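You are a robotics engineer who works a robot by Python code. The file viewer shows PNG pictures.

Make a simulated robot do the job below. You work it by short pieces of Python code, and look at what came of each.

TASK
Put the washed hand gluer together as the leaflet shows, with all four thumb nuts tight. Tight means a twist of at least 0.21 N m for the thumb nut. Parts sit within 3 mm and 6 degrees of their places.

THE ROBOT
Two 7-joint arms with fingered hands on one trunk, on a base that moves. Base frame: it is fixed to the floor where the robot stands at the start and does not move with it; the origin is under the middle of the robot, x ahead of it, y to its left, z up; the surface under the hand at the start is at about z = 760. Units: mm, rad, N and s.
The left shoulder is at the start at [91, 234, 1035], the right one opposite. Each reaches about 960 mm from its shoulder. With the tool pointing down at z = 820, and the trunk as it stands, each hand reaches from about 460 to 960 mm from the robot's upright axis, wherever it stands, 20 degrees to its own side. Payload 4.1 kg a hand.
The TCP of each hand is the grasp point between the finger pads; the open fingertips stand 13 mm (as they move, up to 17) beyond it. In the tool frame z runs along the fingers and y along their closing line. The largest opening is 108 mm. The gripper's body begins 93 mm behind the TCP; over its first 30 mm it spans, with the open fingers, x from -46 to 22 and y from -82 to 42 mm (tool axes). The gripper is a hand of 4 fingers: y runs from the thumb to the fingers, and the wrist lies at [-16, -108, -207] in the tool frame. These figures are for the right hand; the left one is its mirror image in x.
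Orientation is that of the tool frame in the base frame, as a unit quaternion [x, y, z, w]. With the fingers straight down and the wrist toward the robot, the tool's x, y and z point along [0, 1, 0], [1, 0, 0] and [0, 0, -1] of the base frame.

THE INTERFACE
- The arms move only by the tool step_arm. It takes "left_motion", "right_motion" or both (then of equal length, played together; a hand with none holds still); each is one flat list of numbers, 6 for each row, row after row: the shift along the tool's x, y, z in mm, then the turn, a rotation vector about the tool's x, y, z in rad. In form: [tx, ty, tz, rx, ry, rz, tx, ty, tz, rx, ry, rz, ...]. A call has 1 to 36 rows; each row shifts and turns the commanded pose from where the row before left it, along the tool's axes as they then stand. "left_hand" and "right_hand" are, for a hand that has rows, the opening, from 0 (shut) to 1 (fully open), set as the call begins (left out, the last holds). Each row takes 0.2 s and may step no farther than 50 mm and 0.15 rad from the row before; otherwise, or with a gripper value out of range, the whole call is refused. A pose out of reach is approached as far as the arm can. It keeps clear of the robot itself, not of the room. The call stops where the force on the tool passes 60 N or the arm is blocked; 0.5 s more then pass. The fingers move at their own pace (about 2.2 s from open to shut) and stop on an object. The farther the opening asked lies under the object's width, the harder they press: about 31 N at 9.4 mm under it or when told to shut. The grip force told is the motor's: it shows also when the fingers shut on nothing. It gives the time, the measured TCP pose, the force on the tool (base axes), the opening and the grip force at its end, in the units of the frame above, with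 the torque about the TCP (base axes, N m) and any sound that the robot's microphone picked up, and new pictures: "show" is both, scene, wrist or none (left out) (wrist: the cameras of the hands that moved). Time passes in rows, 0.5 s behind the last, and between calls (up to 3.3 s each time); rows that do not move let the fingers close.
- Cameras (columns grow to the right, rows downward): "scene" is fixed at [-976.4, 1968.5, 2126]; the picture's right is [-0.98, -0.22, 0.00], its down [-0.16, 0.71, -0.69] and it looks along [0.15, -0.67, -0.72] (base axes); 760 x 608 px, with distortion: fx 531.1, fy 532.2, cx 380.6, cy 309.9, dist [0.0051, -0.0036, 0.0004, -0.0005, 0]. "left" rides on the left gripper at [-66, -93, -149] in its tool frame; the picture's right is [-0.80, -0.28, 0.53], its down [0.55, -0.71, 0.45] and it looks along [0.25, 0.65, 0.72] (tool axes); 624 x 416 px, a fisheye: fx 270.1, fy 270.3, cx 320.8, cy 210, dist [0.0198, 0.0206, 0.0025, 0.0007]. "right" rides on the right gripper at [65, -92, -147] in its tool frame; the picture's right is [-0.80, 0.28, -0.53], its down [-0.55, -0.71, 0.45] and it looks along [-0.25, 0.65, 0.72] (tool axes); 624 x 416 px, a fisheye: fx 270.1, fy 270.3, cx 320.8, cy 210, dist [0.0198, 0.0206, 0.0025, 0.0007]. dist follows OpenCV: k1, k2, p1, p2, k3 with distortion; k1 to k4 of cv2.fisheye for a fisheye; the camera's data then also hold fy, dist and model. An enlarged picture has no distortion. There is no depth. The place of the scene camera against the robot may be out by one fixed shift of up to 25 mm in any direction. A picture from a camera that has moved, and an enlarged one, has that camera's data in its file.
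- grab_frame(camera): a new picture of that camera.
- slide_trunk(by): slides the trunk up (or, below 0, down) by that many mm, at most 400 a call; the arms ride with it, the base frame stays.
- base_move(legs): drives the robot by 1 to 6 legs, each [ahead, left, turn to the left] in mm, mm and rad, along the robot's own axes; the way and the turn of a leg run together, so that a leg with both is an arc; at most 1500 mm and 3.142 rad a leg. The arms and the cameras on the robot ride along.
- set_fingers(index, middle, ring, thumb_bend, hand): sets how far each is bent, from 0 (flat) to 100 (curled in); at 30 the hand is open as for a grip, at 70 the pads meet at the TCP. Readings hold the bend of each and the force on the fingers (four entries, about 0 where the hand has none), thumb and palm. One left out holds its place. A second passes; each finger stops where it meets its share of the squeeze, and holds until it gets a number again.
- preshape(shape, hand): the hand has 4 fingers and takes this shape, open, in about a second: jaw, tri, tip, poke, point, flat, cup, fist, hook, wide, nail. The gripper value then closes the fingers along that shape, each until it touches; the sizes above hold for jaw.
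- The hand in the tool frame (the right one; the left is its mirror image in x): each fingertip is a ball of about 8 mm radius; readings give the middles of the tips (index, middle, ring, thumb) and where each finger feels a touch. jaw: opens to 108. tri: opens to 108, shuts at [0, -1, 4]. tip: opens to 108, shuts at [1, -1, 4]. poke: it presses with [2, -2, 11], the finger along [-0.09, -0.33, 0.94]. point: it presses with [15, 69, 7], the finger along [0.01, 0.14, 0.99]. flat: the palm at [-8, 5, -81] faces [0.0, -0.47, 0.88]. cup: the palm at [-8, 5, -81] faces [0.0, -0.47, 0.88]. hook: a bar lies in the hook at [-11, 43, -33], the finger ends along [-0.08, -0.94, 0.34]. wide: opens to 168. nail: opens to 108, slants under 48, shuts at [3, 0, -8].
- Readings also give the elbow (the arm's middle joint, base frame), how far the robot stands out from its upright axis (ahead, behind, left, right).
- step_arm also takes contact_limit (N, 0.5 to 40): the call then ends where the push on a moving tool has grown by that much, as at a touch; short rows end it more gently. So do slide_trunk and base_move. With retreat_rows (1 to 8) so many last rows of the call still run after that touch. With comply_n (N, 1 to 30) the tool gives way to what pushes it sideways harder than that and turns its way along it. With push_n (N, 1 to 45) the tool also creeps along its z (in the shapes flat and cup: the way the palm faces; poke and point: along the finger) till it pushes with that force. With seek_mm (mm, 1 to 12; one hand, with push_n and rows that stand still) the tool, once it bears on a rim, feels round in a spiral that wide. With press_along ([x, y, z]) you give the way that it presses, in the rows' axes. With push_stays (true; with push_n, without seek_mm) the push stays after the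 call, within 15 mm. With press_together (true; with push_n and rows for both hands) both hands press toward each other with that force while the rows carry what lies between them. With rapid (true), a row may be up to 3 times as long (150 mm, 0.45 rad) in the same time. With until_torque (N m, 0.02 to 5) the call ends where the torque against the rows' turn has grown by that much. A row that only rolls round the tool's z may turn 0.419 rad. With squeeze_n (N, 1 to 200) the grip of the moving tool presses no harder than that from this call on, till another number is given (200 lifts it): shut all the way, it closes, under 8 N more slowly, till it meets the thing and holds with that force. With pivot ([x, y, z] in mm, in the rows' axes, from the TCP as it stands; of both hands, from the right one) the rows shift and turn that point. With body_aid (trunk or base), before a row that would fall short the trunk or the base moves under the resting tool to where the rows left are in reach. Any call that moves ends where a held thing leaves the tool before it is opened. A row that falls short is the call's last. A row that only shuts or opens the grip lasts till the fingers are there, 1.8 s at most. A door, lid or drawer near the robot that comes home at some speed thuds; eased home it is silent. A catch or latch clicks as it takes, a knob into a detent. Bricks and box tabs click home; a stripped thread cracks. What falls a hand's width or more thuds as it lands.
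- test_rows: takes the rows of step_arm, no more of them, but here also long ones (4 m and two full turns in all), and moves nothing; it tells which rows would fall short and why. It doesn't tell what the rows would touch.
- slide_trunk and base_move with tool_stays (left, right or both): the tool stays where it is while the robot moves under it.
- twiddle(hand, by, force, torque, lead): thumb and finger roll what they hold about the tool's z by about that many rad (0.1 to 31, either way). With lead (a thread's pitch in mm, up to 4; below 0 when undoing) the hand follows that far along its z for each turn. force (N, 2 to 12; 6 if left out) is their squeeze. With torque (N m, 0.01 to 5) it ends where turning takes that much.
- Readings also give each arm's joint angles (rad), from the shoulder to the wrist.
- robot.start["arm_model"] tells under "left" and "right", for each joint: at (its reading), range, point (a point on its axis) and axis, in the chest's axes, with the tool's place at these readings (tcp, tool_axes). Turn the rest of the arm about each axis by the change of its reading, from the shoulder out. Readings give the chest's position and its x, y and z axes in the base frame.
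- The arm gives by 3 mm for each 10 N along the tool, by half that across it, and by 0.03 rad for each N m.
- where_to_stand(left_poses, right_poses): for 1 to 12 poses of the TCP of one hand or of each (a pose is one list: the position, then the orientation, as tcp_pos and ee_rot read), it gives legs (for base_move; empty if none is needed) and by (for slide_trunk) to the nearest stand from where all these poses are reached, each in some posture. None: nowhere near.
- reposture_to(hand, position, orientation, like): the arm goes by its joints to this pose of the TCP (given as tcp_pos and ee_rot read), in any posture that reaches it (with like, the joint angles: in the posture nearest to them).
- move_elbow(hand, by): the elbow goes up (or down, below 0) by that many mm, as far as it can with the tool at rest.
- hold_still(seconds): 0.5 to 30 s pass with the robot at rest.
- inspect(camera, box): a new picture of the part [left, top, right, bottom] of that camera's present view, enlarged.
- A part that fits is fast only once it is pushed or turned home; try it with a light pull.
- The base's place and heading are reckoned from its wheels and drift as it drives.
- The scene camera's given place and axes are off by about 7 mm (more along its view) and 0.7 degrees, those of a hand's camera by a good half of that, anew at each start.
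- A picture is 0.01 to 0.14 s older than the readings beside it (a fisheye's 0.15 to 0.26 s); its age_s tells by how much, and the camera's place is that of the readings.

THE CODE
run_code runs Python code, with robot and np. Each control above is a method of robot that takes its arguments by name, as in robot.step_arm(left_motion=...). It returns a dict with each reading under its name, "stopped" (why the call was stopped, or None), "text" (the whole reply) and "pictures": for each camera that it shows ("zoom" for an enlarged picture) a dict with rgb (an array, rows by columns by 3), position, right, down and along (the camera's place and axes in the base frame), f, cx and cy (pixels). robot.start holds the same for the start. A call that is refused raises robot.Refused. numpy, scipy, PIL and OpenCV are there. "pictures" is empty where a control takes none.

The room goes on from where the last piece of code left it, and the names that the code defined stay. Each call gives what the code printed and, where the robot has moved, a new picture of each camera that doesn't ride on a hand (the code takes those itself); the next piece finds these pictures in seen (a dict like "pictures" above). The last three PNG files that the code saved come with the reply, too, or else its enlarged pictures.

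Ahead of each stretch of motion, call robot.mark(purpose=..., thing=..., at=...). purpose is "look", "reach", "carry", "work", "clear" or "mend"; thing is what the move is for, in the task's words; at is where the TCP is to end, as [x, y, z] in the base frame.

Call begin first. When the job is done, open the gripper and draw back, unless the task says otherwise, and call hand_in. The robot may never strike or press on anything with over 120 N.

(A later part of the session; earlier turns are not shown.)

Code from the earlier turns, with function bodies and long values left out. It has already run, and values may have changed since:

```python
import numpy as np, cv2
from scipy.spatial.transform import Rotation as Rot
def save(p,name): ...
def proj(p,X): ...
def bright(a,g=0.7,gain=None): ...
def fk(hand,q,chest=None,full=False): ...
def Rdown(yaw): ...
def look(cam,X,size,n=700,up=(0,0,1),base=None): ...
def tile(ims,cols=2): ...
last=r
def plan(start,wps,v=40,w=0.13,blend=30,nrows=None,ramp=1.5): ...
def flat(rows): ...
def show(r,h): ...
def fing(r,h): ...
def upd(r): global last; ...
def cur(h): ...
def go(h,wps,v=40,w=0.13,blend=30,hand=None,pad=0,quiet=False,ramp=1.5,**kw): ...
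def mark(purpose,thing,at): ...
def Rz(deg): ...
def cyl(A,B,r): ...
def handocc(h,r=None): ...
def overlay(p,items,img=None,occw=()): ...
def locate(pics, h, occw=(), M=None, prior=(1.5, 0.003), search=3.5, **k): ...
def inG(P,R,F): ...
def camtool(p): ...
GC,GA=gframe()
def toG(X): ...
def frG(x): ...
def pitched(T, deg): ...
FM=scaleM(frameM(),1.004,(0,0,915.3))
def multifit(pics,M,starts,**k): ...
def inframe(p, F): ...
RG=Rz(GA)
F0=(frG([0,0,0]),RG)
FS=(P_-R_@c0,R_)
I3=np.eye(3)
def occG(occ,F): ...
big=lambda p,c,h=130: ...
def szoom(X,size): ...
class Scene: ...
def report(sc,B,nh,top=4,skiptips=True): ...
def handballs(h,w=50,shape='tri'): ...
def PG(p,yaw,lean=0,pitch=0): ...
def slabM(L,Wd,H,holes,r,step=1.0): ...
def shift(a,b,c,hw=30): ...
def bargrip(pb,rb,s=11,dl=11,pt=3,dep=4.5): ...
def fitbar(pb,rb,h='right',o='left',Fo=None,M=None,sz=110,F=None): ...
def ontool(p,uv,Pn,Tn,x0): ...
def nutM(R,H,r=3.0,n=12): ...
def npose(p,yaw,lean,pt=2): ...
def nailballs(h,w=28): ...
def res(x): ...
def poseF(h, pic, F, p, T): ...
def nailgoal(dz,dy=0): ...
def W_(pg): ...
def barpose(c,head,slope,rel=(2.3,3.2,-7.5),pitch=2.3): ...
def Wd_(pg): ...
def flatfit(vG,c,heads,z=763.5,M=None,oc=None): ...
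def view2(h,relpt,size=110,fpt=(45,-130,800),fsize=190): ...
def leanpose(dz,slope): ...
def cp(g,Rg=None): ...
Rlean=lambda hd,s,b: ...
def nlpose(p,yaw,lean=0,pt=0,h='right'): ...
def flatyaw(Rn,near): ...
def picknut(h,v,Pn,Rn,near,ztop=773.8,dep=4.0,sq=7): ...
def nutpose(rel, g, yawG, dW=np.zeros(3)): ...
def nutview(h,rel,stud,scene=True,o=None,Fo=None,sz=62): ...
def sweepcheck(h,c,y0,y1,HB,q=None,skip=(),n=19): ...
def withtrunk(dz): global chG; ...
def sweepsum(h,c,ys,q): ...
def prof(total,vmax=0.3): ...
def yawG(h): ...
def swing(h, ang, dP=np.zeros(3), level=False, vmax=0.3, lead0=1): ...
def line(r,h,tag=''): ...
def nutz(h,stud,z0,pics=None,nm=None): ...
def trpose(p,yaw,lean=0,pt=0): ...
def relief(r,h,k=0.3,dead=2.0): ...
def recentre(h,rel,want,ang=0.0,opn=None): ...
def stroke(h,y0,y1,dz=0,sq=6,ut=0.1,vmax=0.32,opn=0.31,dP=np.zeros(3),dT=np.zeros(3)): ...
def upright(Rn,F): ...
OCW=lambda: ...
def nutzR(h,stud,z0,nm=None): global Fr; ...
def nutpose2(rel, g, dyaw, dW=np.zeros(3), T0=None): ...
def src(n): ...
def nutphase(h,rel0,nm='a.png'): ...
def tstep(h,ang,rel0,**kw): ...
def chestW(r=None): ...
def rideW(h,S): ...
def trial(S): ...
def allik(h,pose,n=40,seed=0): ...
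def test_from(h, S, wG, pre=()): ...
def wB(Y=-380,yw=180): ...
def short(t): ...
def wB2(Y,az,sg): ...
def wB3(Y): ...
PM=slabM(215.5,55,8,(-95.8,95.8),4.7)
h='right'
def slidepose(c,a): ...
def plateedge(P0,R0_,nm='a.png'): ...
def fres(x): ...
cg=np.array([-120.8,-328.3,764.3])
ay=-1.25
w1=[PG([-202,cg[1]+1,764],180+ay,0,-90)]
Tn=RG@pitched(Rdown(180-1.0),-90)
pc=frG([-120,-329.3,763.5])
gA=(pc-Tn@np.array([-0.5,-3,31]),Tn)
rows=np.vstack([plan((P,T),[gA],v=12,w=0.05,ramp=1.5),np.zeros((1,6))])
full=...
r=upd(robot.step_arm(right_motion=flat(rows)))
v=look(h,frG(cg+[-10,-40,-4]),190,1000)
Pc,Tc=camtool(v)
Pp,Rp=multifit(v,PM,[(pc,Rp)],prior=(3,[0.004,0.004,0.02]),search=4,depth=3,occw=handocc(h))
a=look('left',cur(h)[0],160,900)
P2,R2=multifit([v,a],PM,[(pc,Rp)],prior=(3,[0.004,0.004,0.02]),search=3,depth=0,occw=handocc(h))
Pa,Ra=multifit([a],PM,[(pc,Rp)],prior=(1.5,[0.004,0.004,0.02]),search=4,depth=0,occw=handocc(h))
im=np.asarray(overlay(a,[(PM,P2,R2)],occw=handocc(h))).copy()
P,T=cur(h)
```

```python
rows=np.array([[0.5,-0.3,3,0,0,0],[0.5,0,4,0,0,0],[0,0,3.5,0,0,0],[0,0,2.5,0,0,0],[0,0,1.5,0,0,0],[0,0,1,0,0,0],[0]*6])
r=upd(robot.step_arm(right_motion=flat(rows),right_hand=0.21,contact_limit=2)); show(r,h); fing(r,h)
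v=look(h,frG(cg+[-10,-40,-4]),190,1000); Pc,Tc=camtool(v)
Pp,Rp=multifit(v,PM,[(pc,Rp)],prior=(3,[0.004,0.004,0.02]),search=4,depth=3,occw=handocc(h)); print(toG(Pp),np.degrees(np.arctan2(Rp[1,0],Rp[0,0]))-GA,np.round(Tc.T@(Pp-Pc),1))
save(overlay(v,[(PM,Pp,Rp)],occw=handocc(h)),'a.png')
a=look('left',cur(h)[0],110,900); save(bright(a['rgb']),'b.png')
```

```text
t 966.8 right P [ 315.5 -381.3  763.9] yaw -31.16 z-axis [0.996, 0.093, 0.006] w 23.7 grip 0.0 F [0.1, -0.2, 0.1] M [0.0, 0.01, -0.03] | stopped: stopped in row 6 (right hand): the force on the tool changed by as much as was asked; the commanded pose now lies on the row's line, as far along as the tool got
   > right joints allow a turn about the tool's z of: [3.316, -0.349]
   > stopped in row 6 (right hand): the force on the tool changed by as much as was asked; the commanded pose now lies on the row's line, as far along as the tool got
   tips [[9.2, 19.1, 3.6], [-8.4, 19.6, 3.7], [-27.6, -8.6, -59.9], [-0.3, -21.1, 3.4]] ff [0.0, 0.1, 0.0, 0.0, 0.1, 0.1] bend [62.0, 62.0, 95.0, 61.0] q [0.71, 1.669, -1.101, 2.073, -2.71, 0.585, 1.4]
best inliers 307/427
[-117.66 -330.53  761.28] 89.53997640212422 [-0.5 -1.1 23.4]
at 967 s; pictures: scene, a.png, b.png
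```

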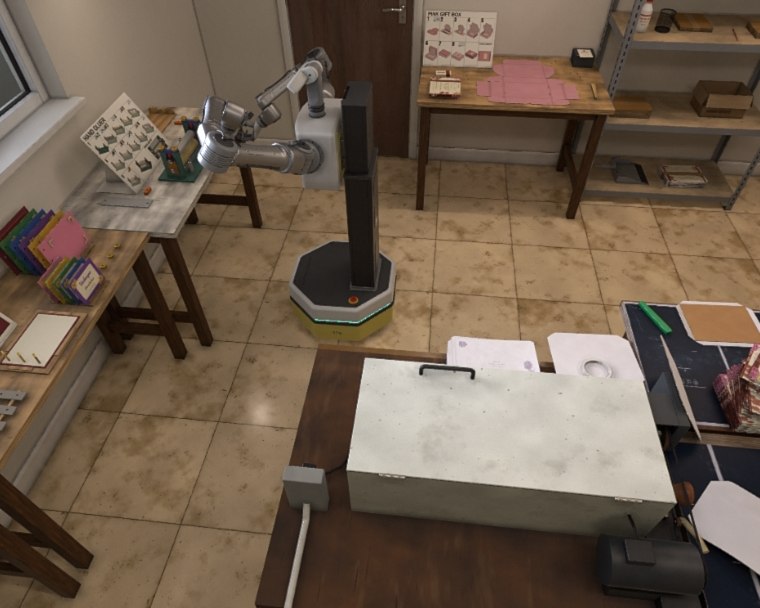

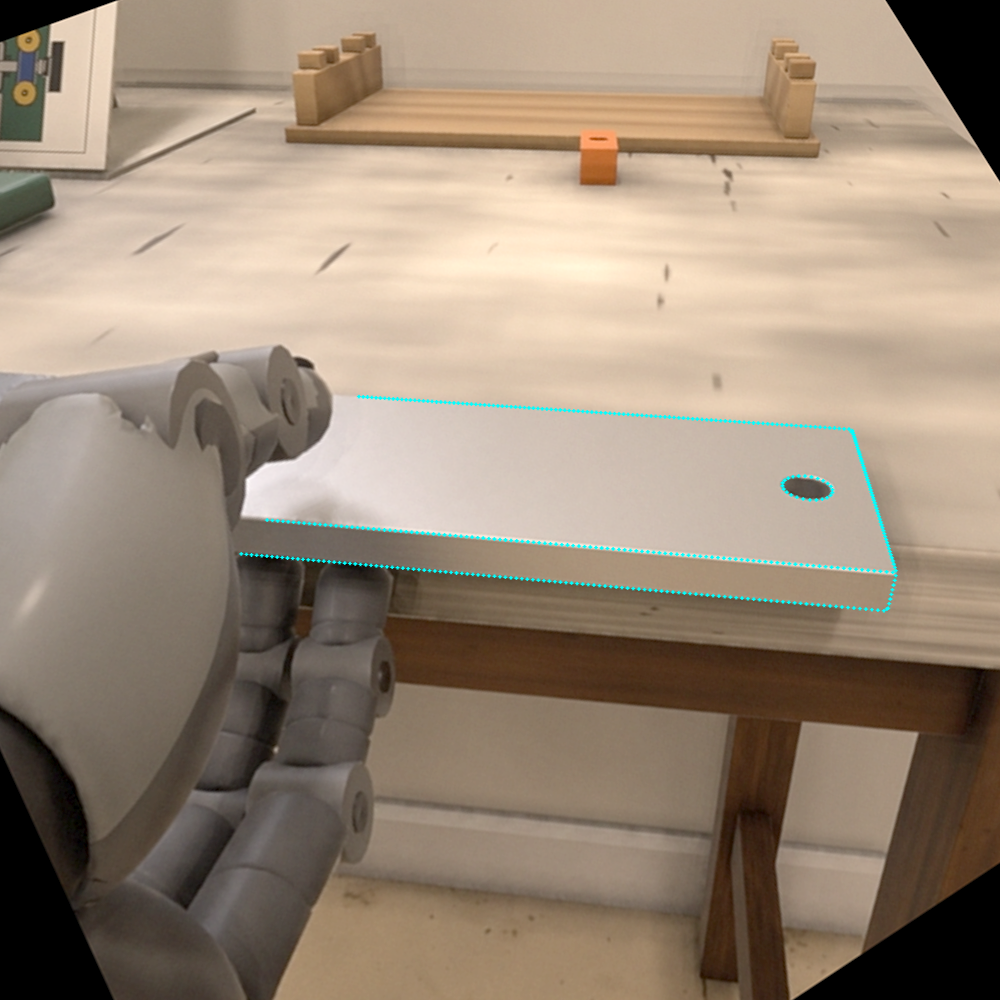

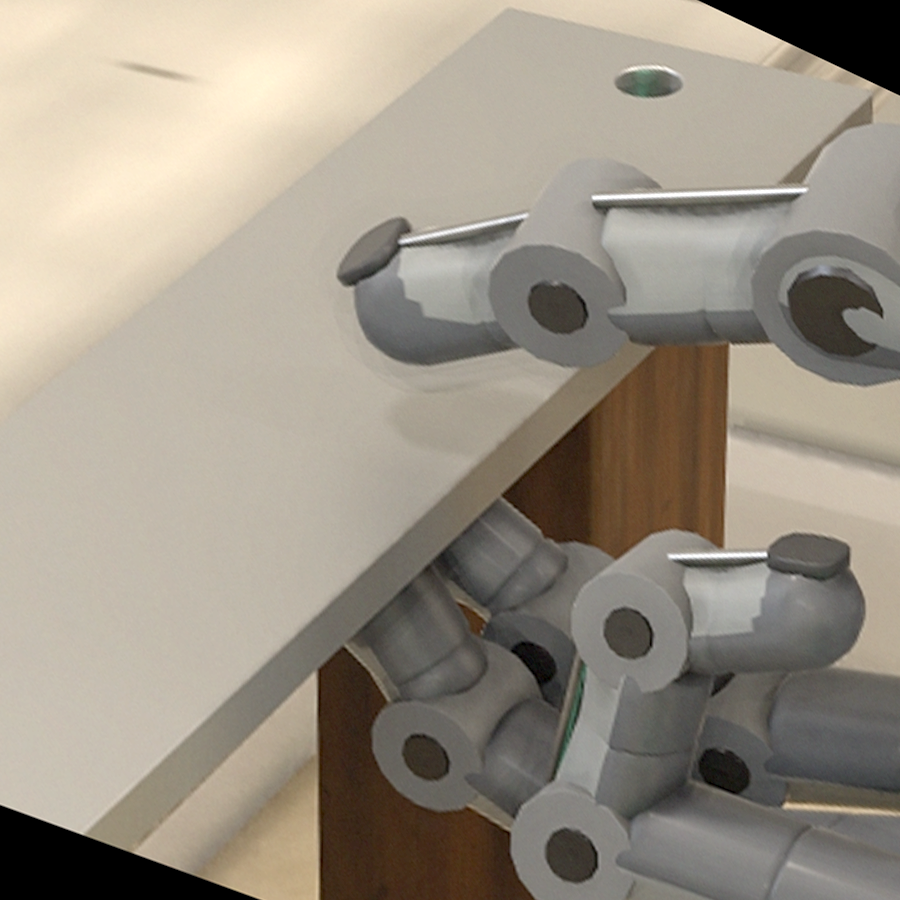

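```python
mark('work','grey plate (front)',cur(h)[0])
r=upd(robot.step_arm(right_motion=flat(np.zeros((5,6))),right_hand=0.0,squeeze_n=22)); show(r,h); fing(r,h); print(r['right_touch'])
v=look(h,frG(cg+[-10,-40,-4]),190,1000); Pc,Tc=camtool(v)
Pp,Rp=multifit(v,PM,[(Pp,Rp)],prior=(3,[0.05,0.05,0.03]),search=3,depth=2,occw=handocc(h)); print(toG(Pp),Rot.from_matrix(RG.T@Rp@Rz(-90)).as_rotvec(degrees=True),np.round(Tc.T@(Pp-Pc),1))
save(overlay(v,[(PM,Pp,Rp)],occw=handocc(h)),'a.png')
a=look('left',cur(h)[0],110,900); save(bright(a['rgb']),'b.png')
```

```text
t 970.1 right P [ 317.  -380.8  766. ] yaw -42.47 z-axis [0.996, 0.093, 0.004] w 4.9 grip 22.1 F [-1.5, 0.6, -0.4] M [0.0, 0.08, 0.07] | stopped: None
   > right joints allow a turn about the tool's z of: [3.316, -0.349]
   tips [[9.3, 9.2, 4.5], [-7.9, 8.3, 3.9], [-27.4, -3.6, -70.7], [1.3, -8.5, 1.7]] ff [9.9, 14.5, 0.1, 0.0, 20.0, 0.1] bend [70.0, 69.0, 100.0, 68.0] q [0.714, 1.67, -1.103, 2.072, -2.702, 0.583, 1.391]
[[9.4, 5.5, 4.2], [-8.8, 5.1, 5.4], None, [0.8, -3.0, 1.9]]
best inliers 318/421
[-113.91 -333.12  759.4 ] [ 0.65 -2.03 -0.78] [ 2.1  1.  27. ]
at 970 s; pictures: scene, a.png, b.png
```

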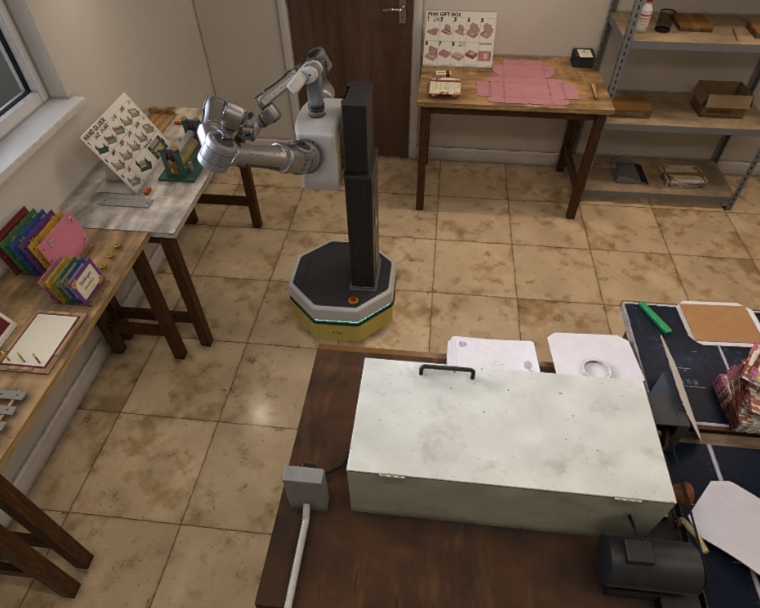

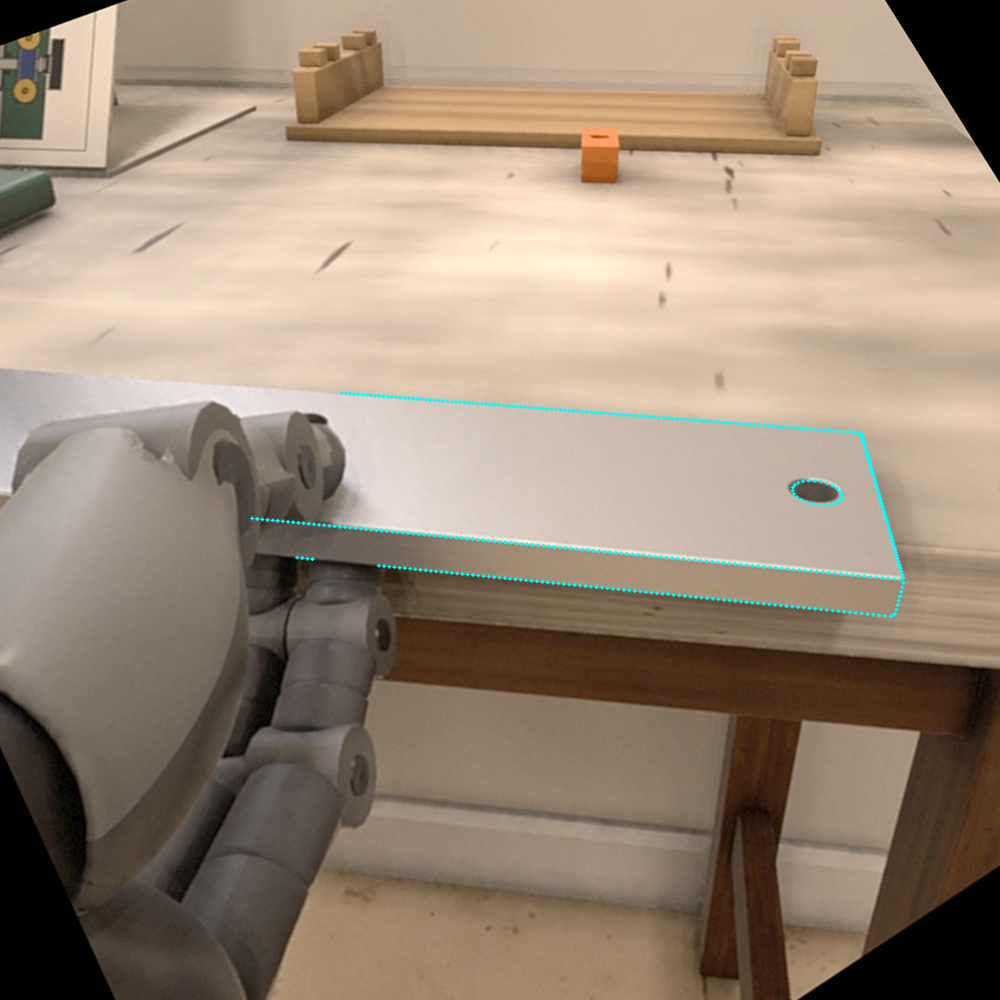

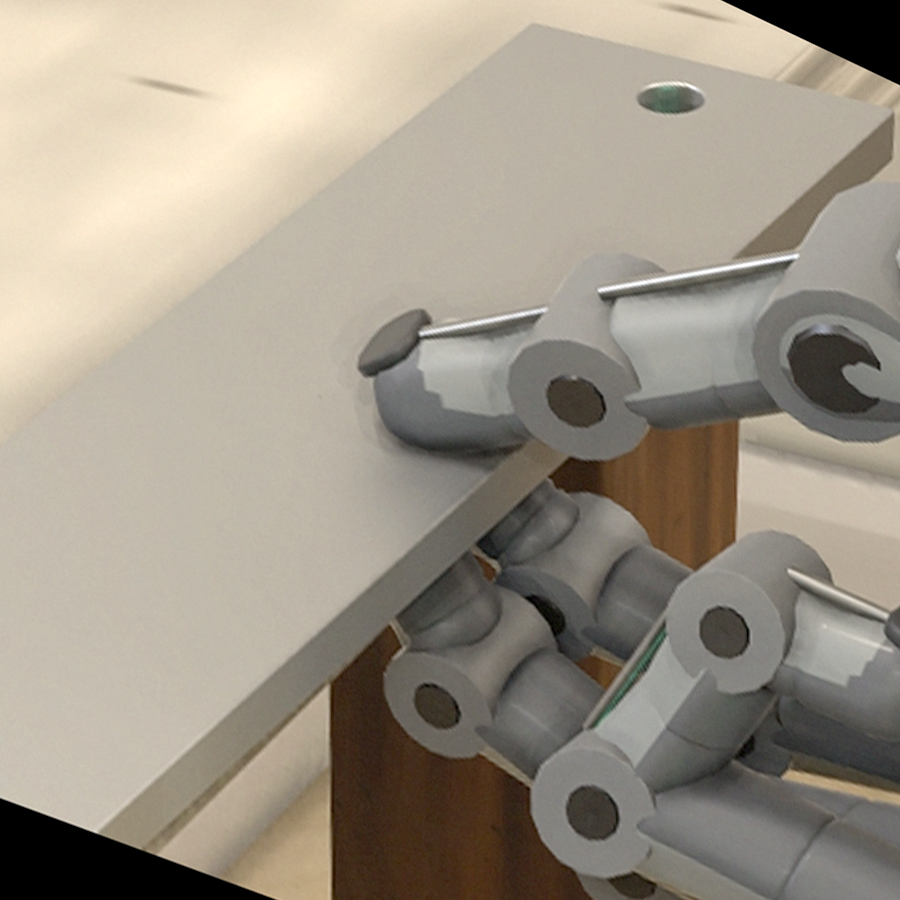

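```python
P,T=cur(h); mark('carry','grey plate (front)',frG([-80,0,833]))
rows=np.vstack([plan((P,T),[(P+[0,0,10]+RG@[-1,0,0],T)],v=4,ramp=1.5),np.zeros((3,6))])
r=upd(robot.step_arm(right_motion=flat(rows))); show(r,h); fing(r,h); print(r['right_touch'],r.get('right_mean force'))
def plate2(h,rel,o=None,Fo=None,nm='a.png',sz=270):
    P,T=cur(h); P0,R0_=P+T@rel[0],T@rel[1]; v=look(h,P0+T@[40 if h=='right' else -40,0,0],200,1000); Pc,Tc=camtool(v); pics=[v]
    if o: pics.append(look(o,P0,sz,1000))
    P_,R_=multifit(pics,PM,[(P0,R0_@Rot.from_euler('x',a_,degrees=True).as_matrix()) for a_ in (0,-3,3,-6,6)],prior=(2,[0.05,0.05,0.03]),search=3,depth=0,occw=handocc(h))
    n=RG.T@R_[:,2]; ax=RG.T@R_[:,0]
    print('plate G',np.round(toG(P_),1),'normal deg',np.round(np.degrees(n[:2]),2),'yaw %.2f'%np.degrees(np.arctan2(ax[1],ax[0])),'in tool',np.round(Tc.T@(P_-Pc),1))
    ims=[overlay(x,[(PM,P_,R_)],occw=handocc(h)) for x in pics]; save(tile(ims) if len(ims)>1 else ims[0],nm)
    return pics,P_,R_,(Tc.T@(P_-Pc),Tc.T@R_)
rel=(np.array([1.5,-3,21.]),T.T@RG@Rz(89.3))
pics,Pp,Rp,rel=plate2(h,rel,'left')
```

```text
t 972.0 right P [ 316.  -381.9  776.5] yaw -60.85 z-axis [0.995, 0.095, 0.002] w 4.9 grip 22.1 F [0.0, -0.6, -2.6] M [-0.01, 0.05, -0.01] | stopped: None
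   > right joints allow a turn about the tool's z of: [3.316, -0.524]
   tips [[9.3, 9.2, 4.5], [-9.5, 9.3, 3.8], [-27.4, -3.6, -70.7], [1.3, -8.5, 1.7]] ff [10.0, 11.5, 0.0, 0.0, 19.1, 0.0] bend [70.0, 70.0, 100.0, 68.0] q [0.731, 1.691, -1.101, 2.079, -2.658, 0.579, 1.367]
[[8.6, 5.5, 4.2], [-9.1, 4.4, 4.5], None, [0.3, -4.3, 1.9]] [-0.24, 0.03, -2.4]
best inliers 264/1145
plate G [-121.2 -329.9  773.2] normal deg [-3.7  -0.46] yaw 89.40 in tool [-1.4 -2.  20. ]
at 972 s; pictures: scene, a.png
```

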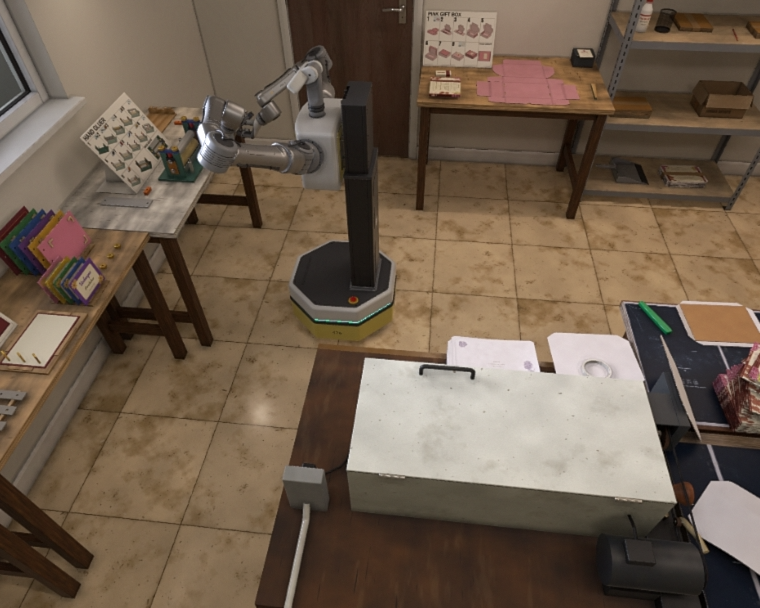

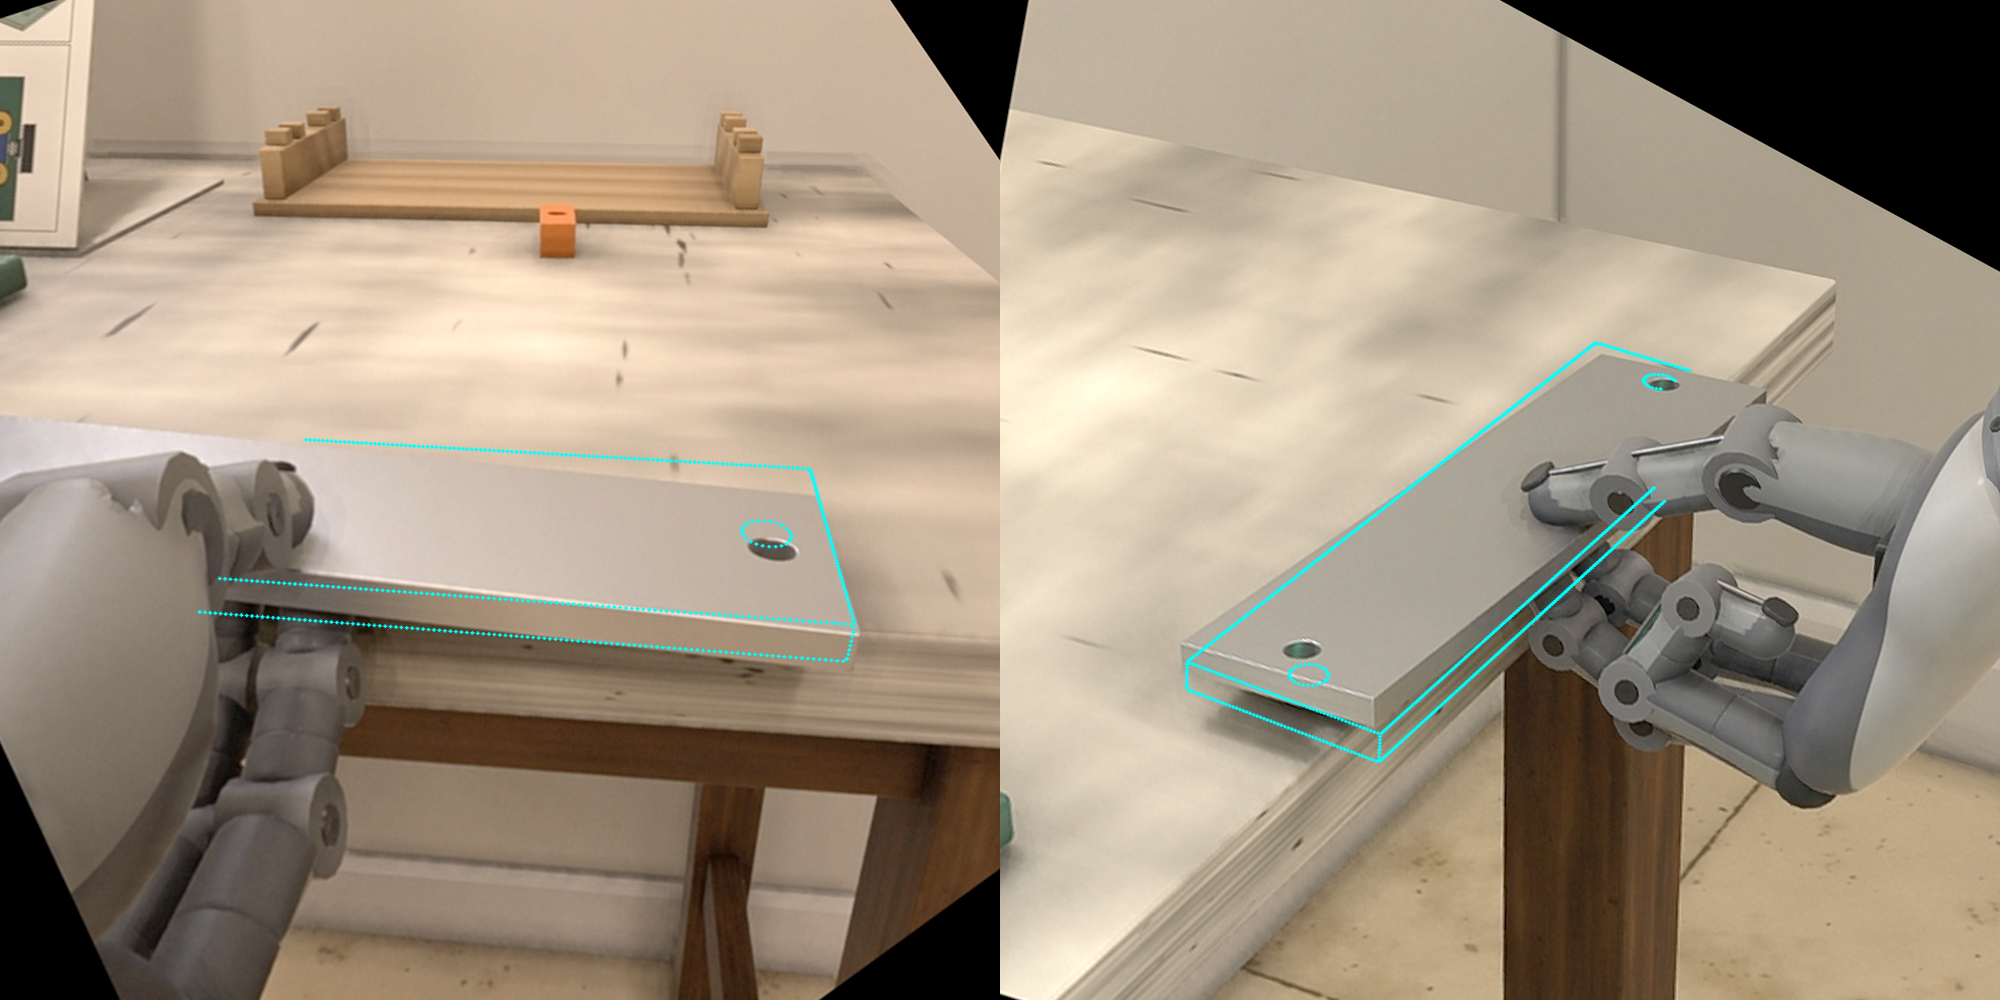

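```python
def fitplate(pics,P0,R0_,occw,wide=1,prior=(2,[0.05,0.05,0.03])):
    st_=[(P0,R0_@Rot.from_euler('xy',[a_,b_],degrees=True).as_matrix()) for a_ in ((0,-3,3) if wide else (0,)) for b_ in ((0,-2,2,-4,4) if wide else (0,-1,1))]
    return multifit(pics,PM,st_,prior=prior,search=2.5,depth=0,occw=occw)
def pshow(P_,R_,Pc,Tc,tag=''):
    n=RG.T@R_[:,2]; ax=RG.T@R_[:,0]
    print(tag,'plate G',np.round(toG(P_),1),'normal deg',np.round(np.degrees(n[:2]),2),'yaw %.2f'%np.degrees(np.arctan2(ax[1],ax[0])),'in tool',np.round(Tc.T@(P_-Pc),1))
Pc,Tc=camtool(pics[0])
Pp,Rp=fitplate(pics,frG([-121,-331,774]),RG@Rz(89.4),handocc(h)); pshow(Pp,Rp,Pc,Tc); rel=(Tc.T@(Pp-Pc),Tc.T@Rp)
save(tile([overlay(x,[(PM,Pp,Rp)],occw=handocc(h)) for x in pics]),'a.png')
```

```text
best inliers 672/1133
 plate G [-117.1 -333.   771.7] normal deg [ 0.34 -3.54] yaw 89.42 in tool [ 1.7 -0.6 24.3]
at 972 s; pictures: a.png
```

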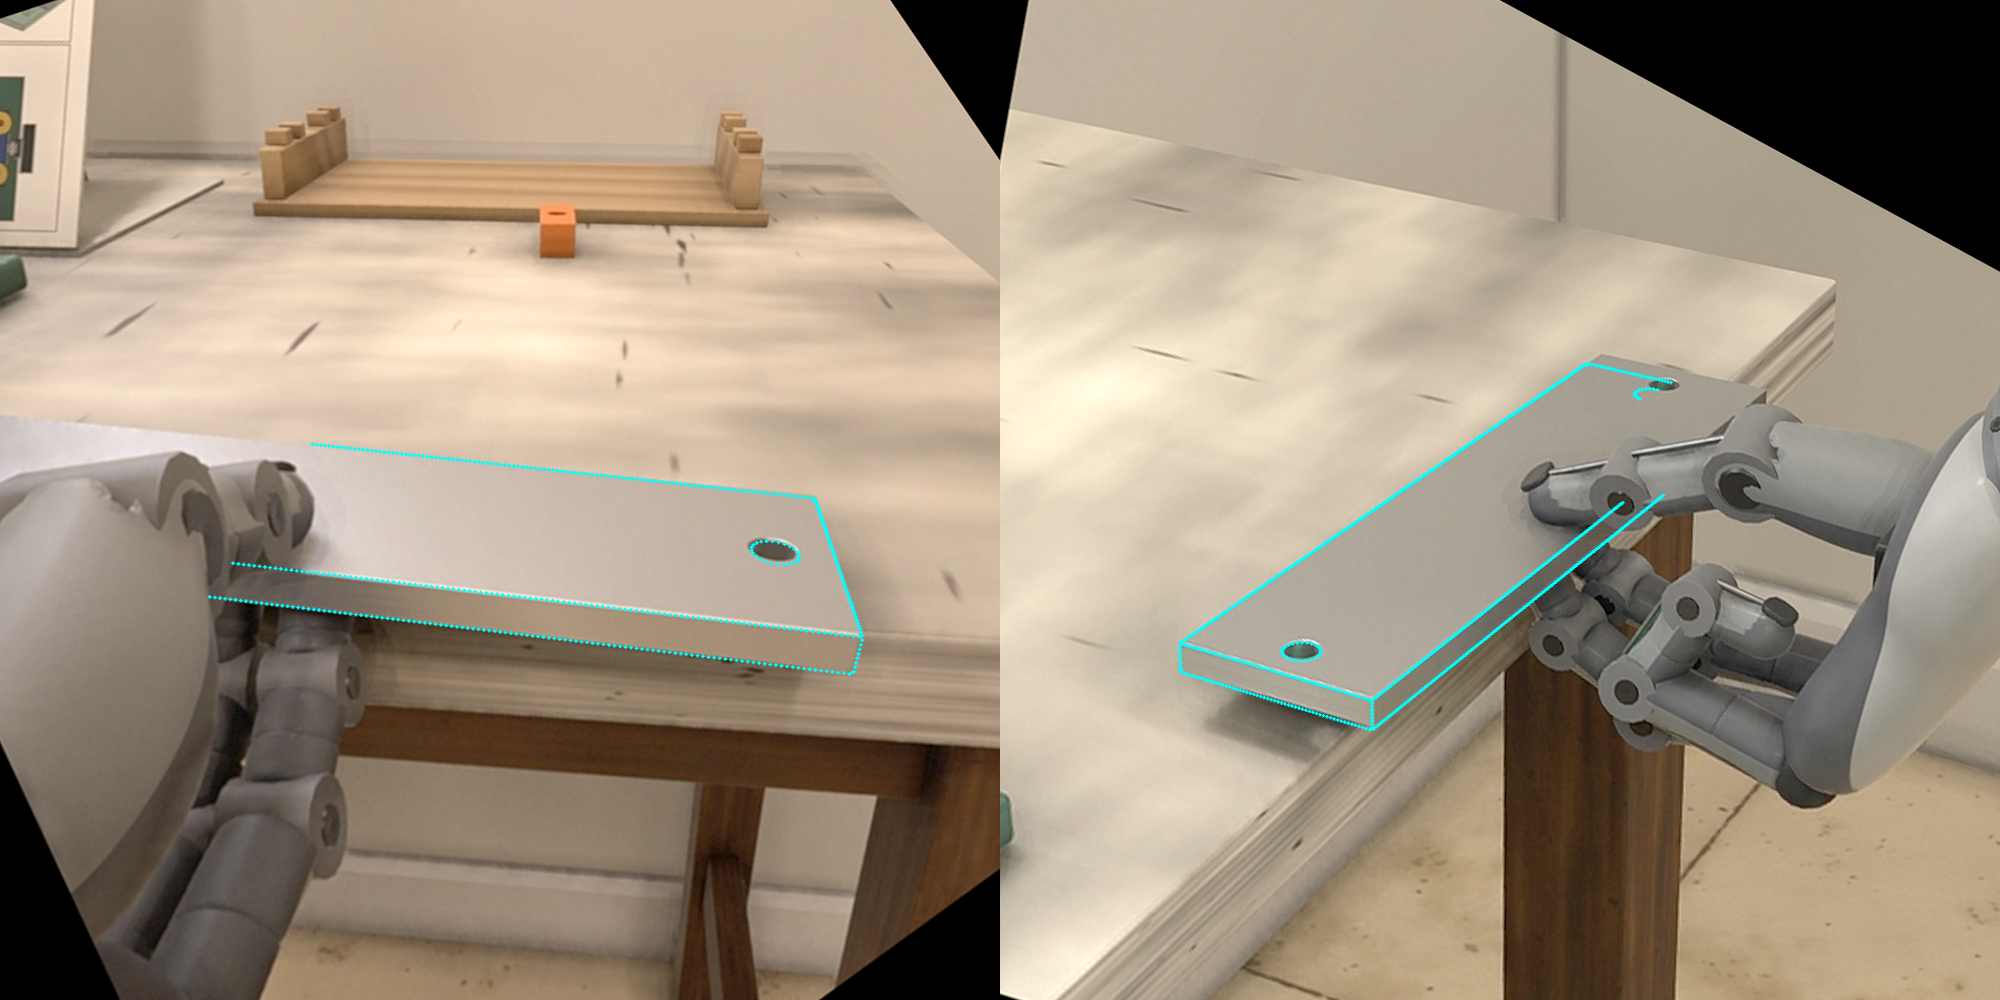

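```python
rel=(np.array([1.5,-2.0,22.]),rel[1]); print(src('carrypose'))
def platepose(rel,g,Rg=Rz(90)):
    T_=RG@Rg@rel[1].T; return frG(g)-T_@rel[0],T_
P,T=cur(h)
w=[(P+[0,0,55],T),platepose(rel,[-86,-290,882]),platepose(rel,[-86,-20,882]),platepose(rel,[-58.8,0,868])]
rows=np.vstack([plan((P,T),w,v=26,w=0.05,blend=25,ramp=2.5),np.zeros((1,6))]); print(len(rows),short(robot.test_rows(right_motion=flat(rows))['text']))
sc_=Scene(('plateR',)); HB=handballs(h,5,'tri'); pb=np.array([np.r_[rel[0]+rel[1]@[x,y,-4],4] for x in np.linspace(-104,104,21) for y in (-23.5,0,23.5)]); best={}
Pq,Tq=P.copy(),T.copy()
for i,rw in enumerate(rows):
    Pq=Pq+Tq@rw[:3]; Tq=Tq@Rot.from_rotvec(rw[3:]).as_matrix()
    B=np.vstack([HB,pb]); B[:,:3]=np.array([toG(x) for x in Pq+B[:,:3]@Tq.T]); print(i,np.round(toG(Pq)),report(sc_,B,len(HB),2))
```

```text
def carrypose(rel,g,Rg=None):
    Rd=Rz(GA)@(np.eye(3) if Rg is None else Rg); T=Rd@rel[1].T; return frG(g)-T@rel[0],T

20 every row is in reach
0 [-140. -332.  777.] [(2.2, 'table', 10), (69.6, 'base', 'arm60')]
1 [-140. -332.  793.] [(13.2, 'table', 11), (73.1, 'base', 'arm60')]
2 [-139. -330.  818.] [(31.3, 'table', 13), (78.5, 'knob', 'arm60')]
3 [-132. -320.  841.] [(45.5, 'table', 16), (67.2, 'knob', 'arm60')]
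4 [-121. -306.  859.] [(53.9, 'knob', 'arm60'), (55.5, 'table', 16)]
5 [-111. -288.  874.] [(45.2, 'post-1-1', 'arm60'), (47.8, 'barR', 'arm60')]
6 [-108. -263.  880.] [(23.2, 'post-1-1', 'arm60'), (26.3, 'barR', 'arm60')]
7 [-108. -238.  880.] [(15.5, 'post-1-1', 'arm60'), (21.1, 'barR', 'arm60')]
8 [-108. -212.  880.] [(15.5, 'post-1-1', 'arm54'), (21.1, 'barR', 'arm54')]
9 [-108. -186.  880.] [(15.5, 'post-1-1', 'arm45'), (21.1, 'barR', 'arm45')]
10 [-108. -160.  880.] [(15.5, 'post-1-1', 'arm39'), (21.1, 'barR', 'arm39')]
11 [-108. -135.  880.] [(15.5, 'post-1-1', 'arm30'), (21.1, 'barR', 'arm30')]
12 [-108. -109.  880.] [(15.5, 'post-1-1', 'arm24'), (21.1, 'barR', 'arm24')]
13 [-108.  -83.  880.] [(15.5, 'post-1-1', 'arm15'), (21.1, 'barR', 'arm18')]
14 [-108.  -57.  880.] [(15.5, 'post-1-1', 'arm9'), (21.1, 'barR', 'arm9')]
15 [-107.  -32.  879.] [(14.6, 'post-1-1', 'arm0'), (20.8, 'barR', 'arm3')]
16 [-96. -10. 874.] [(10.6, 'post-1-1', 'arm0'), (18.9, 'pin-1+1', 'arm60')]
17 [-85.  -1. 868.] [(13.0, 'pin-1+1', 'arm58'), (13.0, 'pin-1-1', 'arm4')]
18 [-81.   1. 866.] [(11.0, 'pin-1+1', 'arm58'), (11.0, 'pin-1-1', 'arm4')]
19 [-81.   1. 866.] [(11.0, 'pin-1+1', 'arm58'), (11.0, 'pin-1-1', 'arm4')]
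at 972 s; pictures: scene
```

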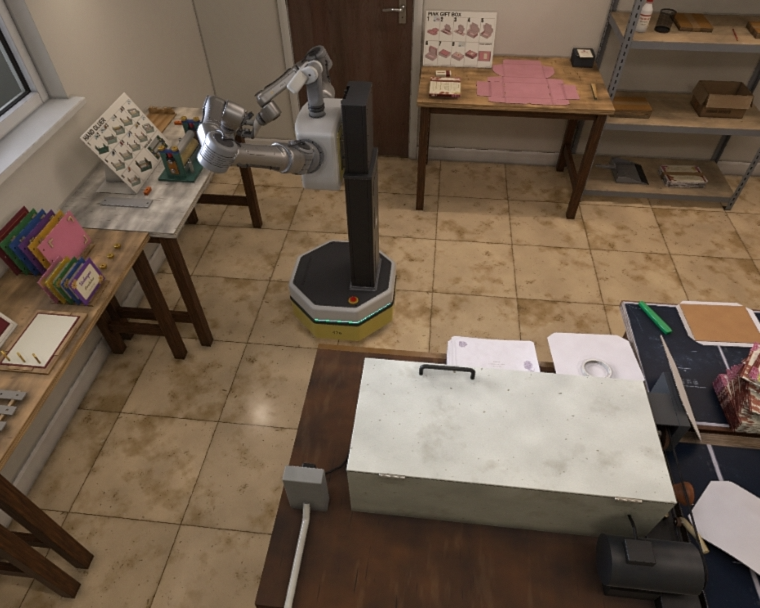

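```python
w=[(P+[0,0,55],T),platepose(rel,[-88,-290,884]),platepose(rel,[-88,-4,882]),platepose(rel,[-60,0,870])]
rows=np.vstack([plan((P,T),w,v=22,w=0.05,blend=18,ramp=2.5),np.zeros((1,6))]); print(len(rows),short(robot.test_rows(right_motion=flat(rows))['text']))
r=upd(robot.step_arm(right_motion=flat(rows))); show(r,h); fing(r,h); print(r['right_touch'],r['right_elbow'], np.round(cur(h)[0]-w[-1][0],1))
P,T=cur(h); P0,R0_=P+T@rel[0],T@rel[1]
v=look(h,P0+T@[45,12,0],230,1000); a=look('left',P0-[0,0,20],330,1000); sS=szoom(P0-[0,0,20],330)
save(bright(v['rgb']),'a.png'); save(bright(a['rgb']),'b.png'); save(bright(sS['rgb']),'c.png')
```

```text
24 every row is in reach
t 978.0 right P [337.5 -44.3 872.2] yaw -74.68 z-axis [0.995, 0.095, 0.011] w 4.9 grip 22.1 F [0.1, -0.6, -2.5] M [-0.04, 0.07, 0.0] | stopped: None
   > right joints allow a turn about the tool's z of: [3.665, -2.094]
   tips [[8.7, 9.2, 2.8], [-10.0, 8.1, 3.8], [-27.4, -3.6, -70.7], [1.0, -9.9, 3.1]] ff [10.8, 9.3, 0.0, 0.0, 17.4, 0.0] bend [70.0, 70.0, 100.0, 68.0] q [1.218, 0.892, -1.058, 2.119, -2.567, 1.583, 1.363]
[[9.5, 4.2, 4.5], [-10.3, 2.9, 3.8], None, [1.6, -4.4, 2.0]] [123.3, -363.4, 997.9] [-0.5  0.1 -0.1]
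at 978 s; pictures: scene, a.png, b.png, c.png
```

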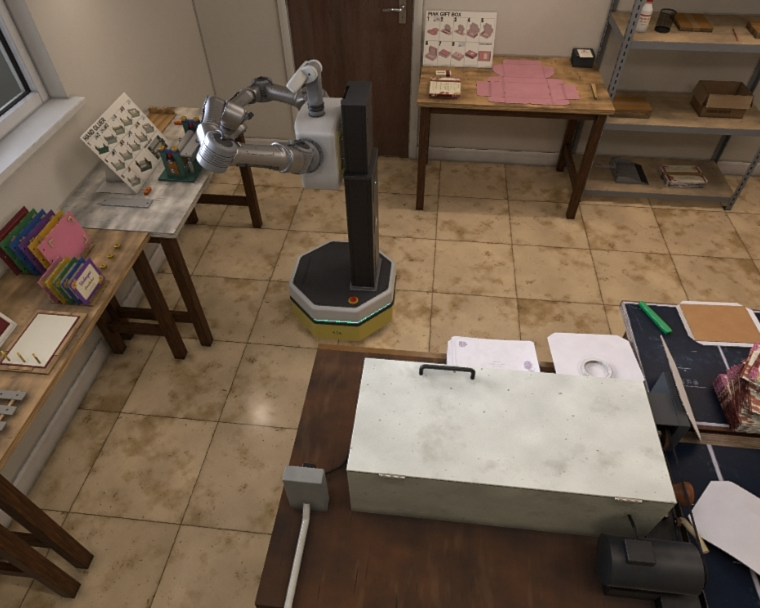

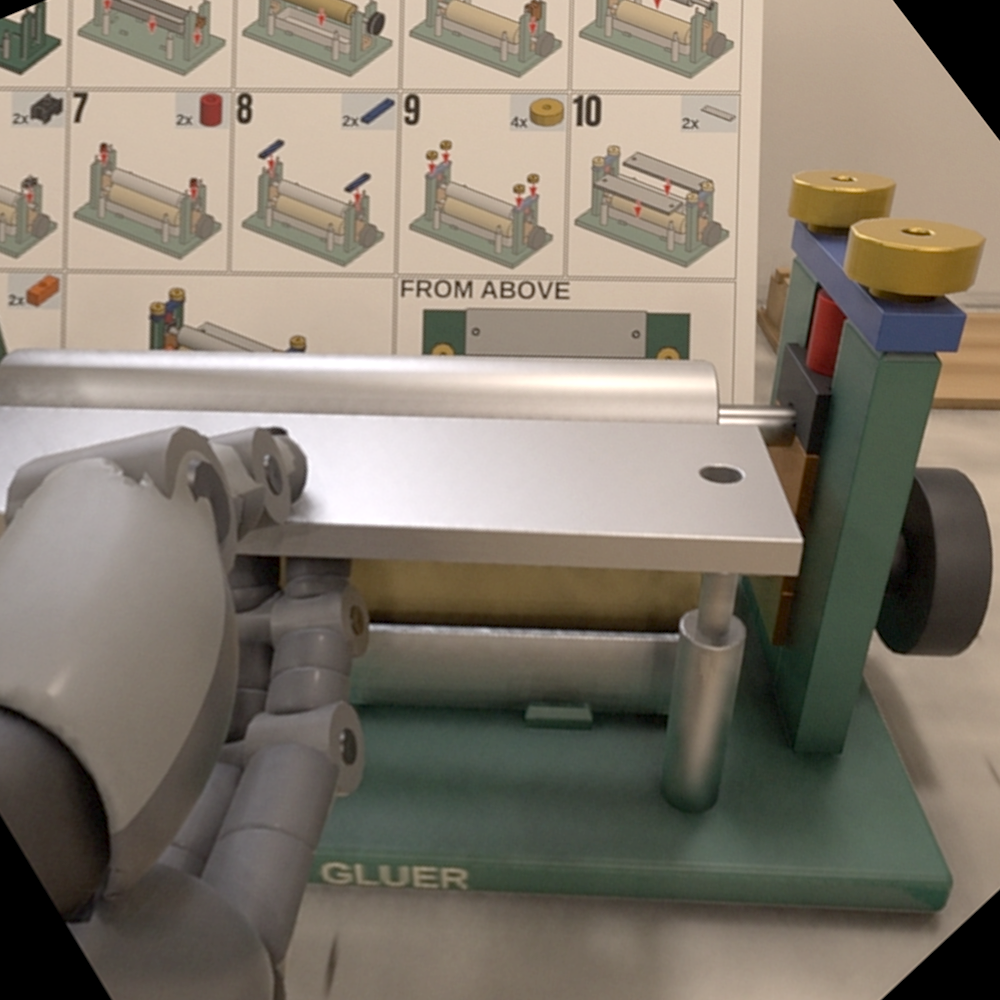

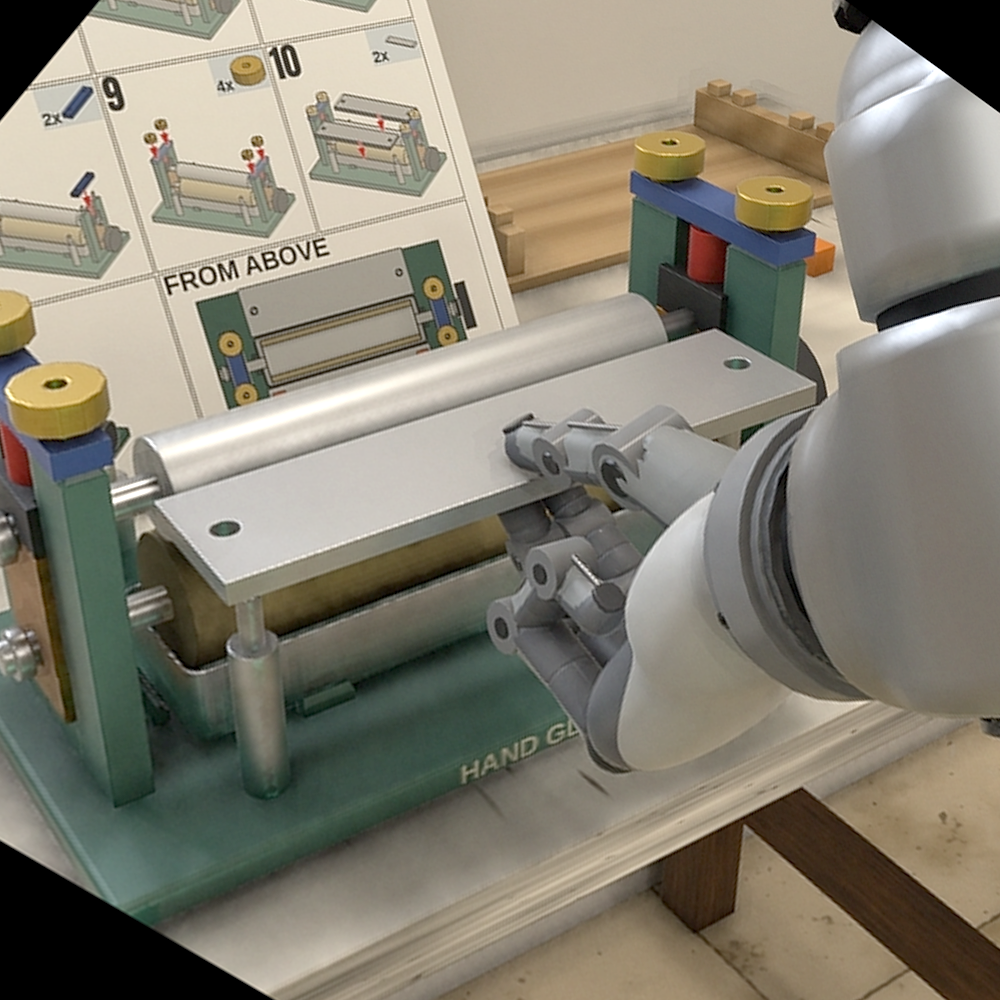

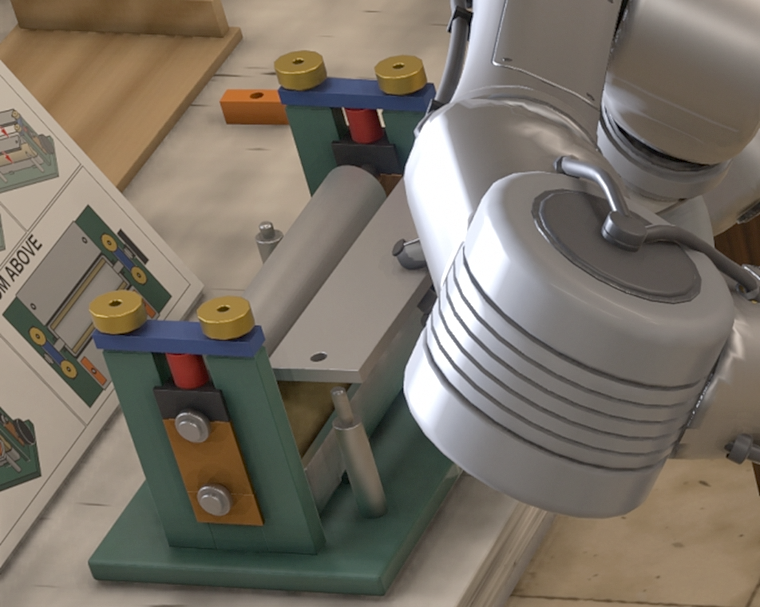

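```python
NUTON=[(29.8,134.8),(-29.8,134.8),(29.8,-134.8),(-29.8,-134.8)]; FIXOCC=[]
def ocw2(): return [cyl(frG([-44,y+s,899.3]),frG([44,y+s,899.3]),6) for y in (134.8,-134.8) for s in (-5,5)]+[cyl(frG([x,y,903]),frG([x,y,918]),15) for x,y in NUTON]+[cyl(frG([0,-103,855.4]),frG([0,103,855.4]),18),cyl(frG([0,-103,812]),frG([0,103,812]),25)]+FIXOCC
def plateocc(P_,R_): return [cyl(P_+R_@[-106,y,-4],P_+R_@[106,y,-4],6) for y in np.linspace(-23,23,7)]
def armocc(h):
    c,C=chestW(); p,t,pts,axs=fk(h,np.array(last[h+'_joint angles']),(c,C),True); P,T=cur(h); s=1 if h=='right' else -1
    return [cyl(P+T@[-12*s,20,-90],P+T@[-12*s,-50,-130],40),cyl(P+T@[-16*s,-55,-135],pts[5],48),cyl(pts[5],pts[4],62),cyl(pts[4],pts[3],66),cyl(pts[3],pts[1],62),cyl(P+T@[-10*s,35,-30],P+T@[-10*s,30,-90],30)]
def plateview(h,rel,sx,o,Fo=None,scene=True,wide=0,off=None,szo=330):
    P,T=cur(h); P0,R0_=P+T@rel[0],T@rel[1]; s=1 if h=='right' else -1
    v=look(h,P0+(T@[45*s,12,0] if off is None else off),230,1000); Pc,Tc=camtool(v); P0,R0_=Pc+Tc@rel[0],Tc@rel[1]
    oc=ocw2()+plateocc(P0,R0_); F=locate([v],h,occw=oc,prior=(2,0.003),search=3,depth=2,quiet=True); pics=[inframe(v,F)]; ocs=handocc(h)
    if o:
        a=look(o,P0-[0,0,20],szo,1000); Fo=locate([a],o,occw=oc+handocc(h)+armocc(h),prior=(2,0.002),search=2.5,depth=2,quiet=True); pics.append(inframe(a,Fo))
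    if scene: pics.append(inframe(szoom(P0-[0,0,20],300),FS))
    p0,r0=inG(P0,R0_,F); ocG=occG(ocs+ocw2(),F0)
    p1,r1=fitplate(pics,p0,r0,ocG,wide=wide)
    hs=[p1+r1@[x,0,-8] for x in (-95.8,95.8)]; hs.sort(key=lambda t:t[1]); top=849 if sx<0 else 837
    pt,rt=inG(Pc,Tc,F)
    print('plate',np.round(p1,2),'tilt',np.round(np.degrees(r1[:2,2]),2),'yaw %.2f'%np.degrees(np.arctan2(r1[1,0],r1[0,0])),'\n hole foot - pin top: R',np.round(hs[0]-[sx*58.8,-95.8,top],2),'L',np.round(hs[1]-[sx*58.8,95.8,top],2),'\n in tool',np.round(rt.T@(p1-pt),2),'frames',np.round(F[0]+F[1]@[0,0,840]-frG([0,0,840]),1),np.round(Fo[0]+Fo[1]@[0,0,840]-frG([0,0,840]),1) if o else '')
    ims=[overlay(x,[(FM,np.zeros(3),I3),(PM,p1,r1)],occw=ocG) for x in pics]
    save(tile(ims[:2]) if o else ims[0],'a.png')
    if scene: save(big(ims[-1],np.clip(proj(pics[-1],p1+[0,40,-10])[0],220,[540,387]),220),'b.png')
    return v,p1,r1,F,(rt.T@(p1-pt),rt.T@r1),pics
v,p1,r1,F,rel,pics=plateview(h,rel,-1,'left',wide=1)
```

```text
best inliers 619/1805
plate [-58.93   3.62 870.68] tilt [1.33 0.18] yaw 88.51 
 hole foot - pin top: R [-2.81  3.62 14.05] L [ 2.19  3.56 13.33] 
 in tool [ 1.09 -2.41 22.25] frames [-1.4 -2.8 -1. ] [-1.  -3.6  1. ]
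at 978 s; pictures: a.png, b.png
```

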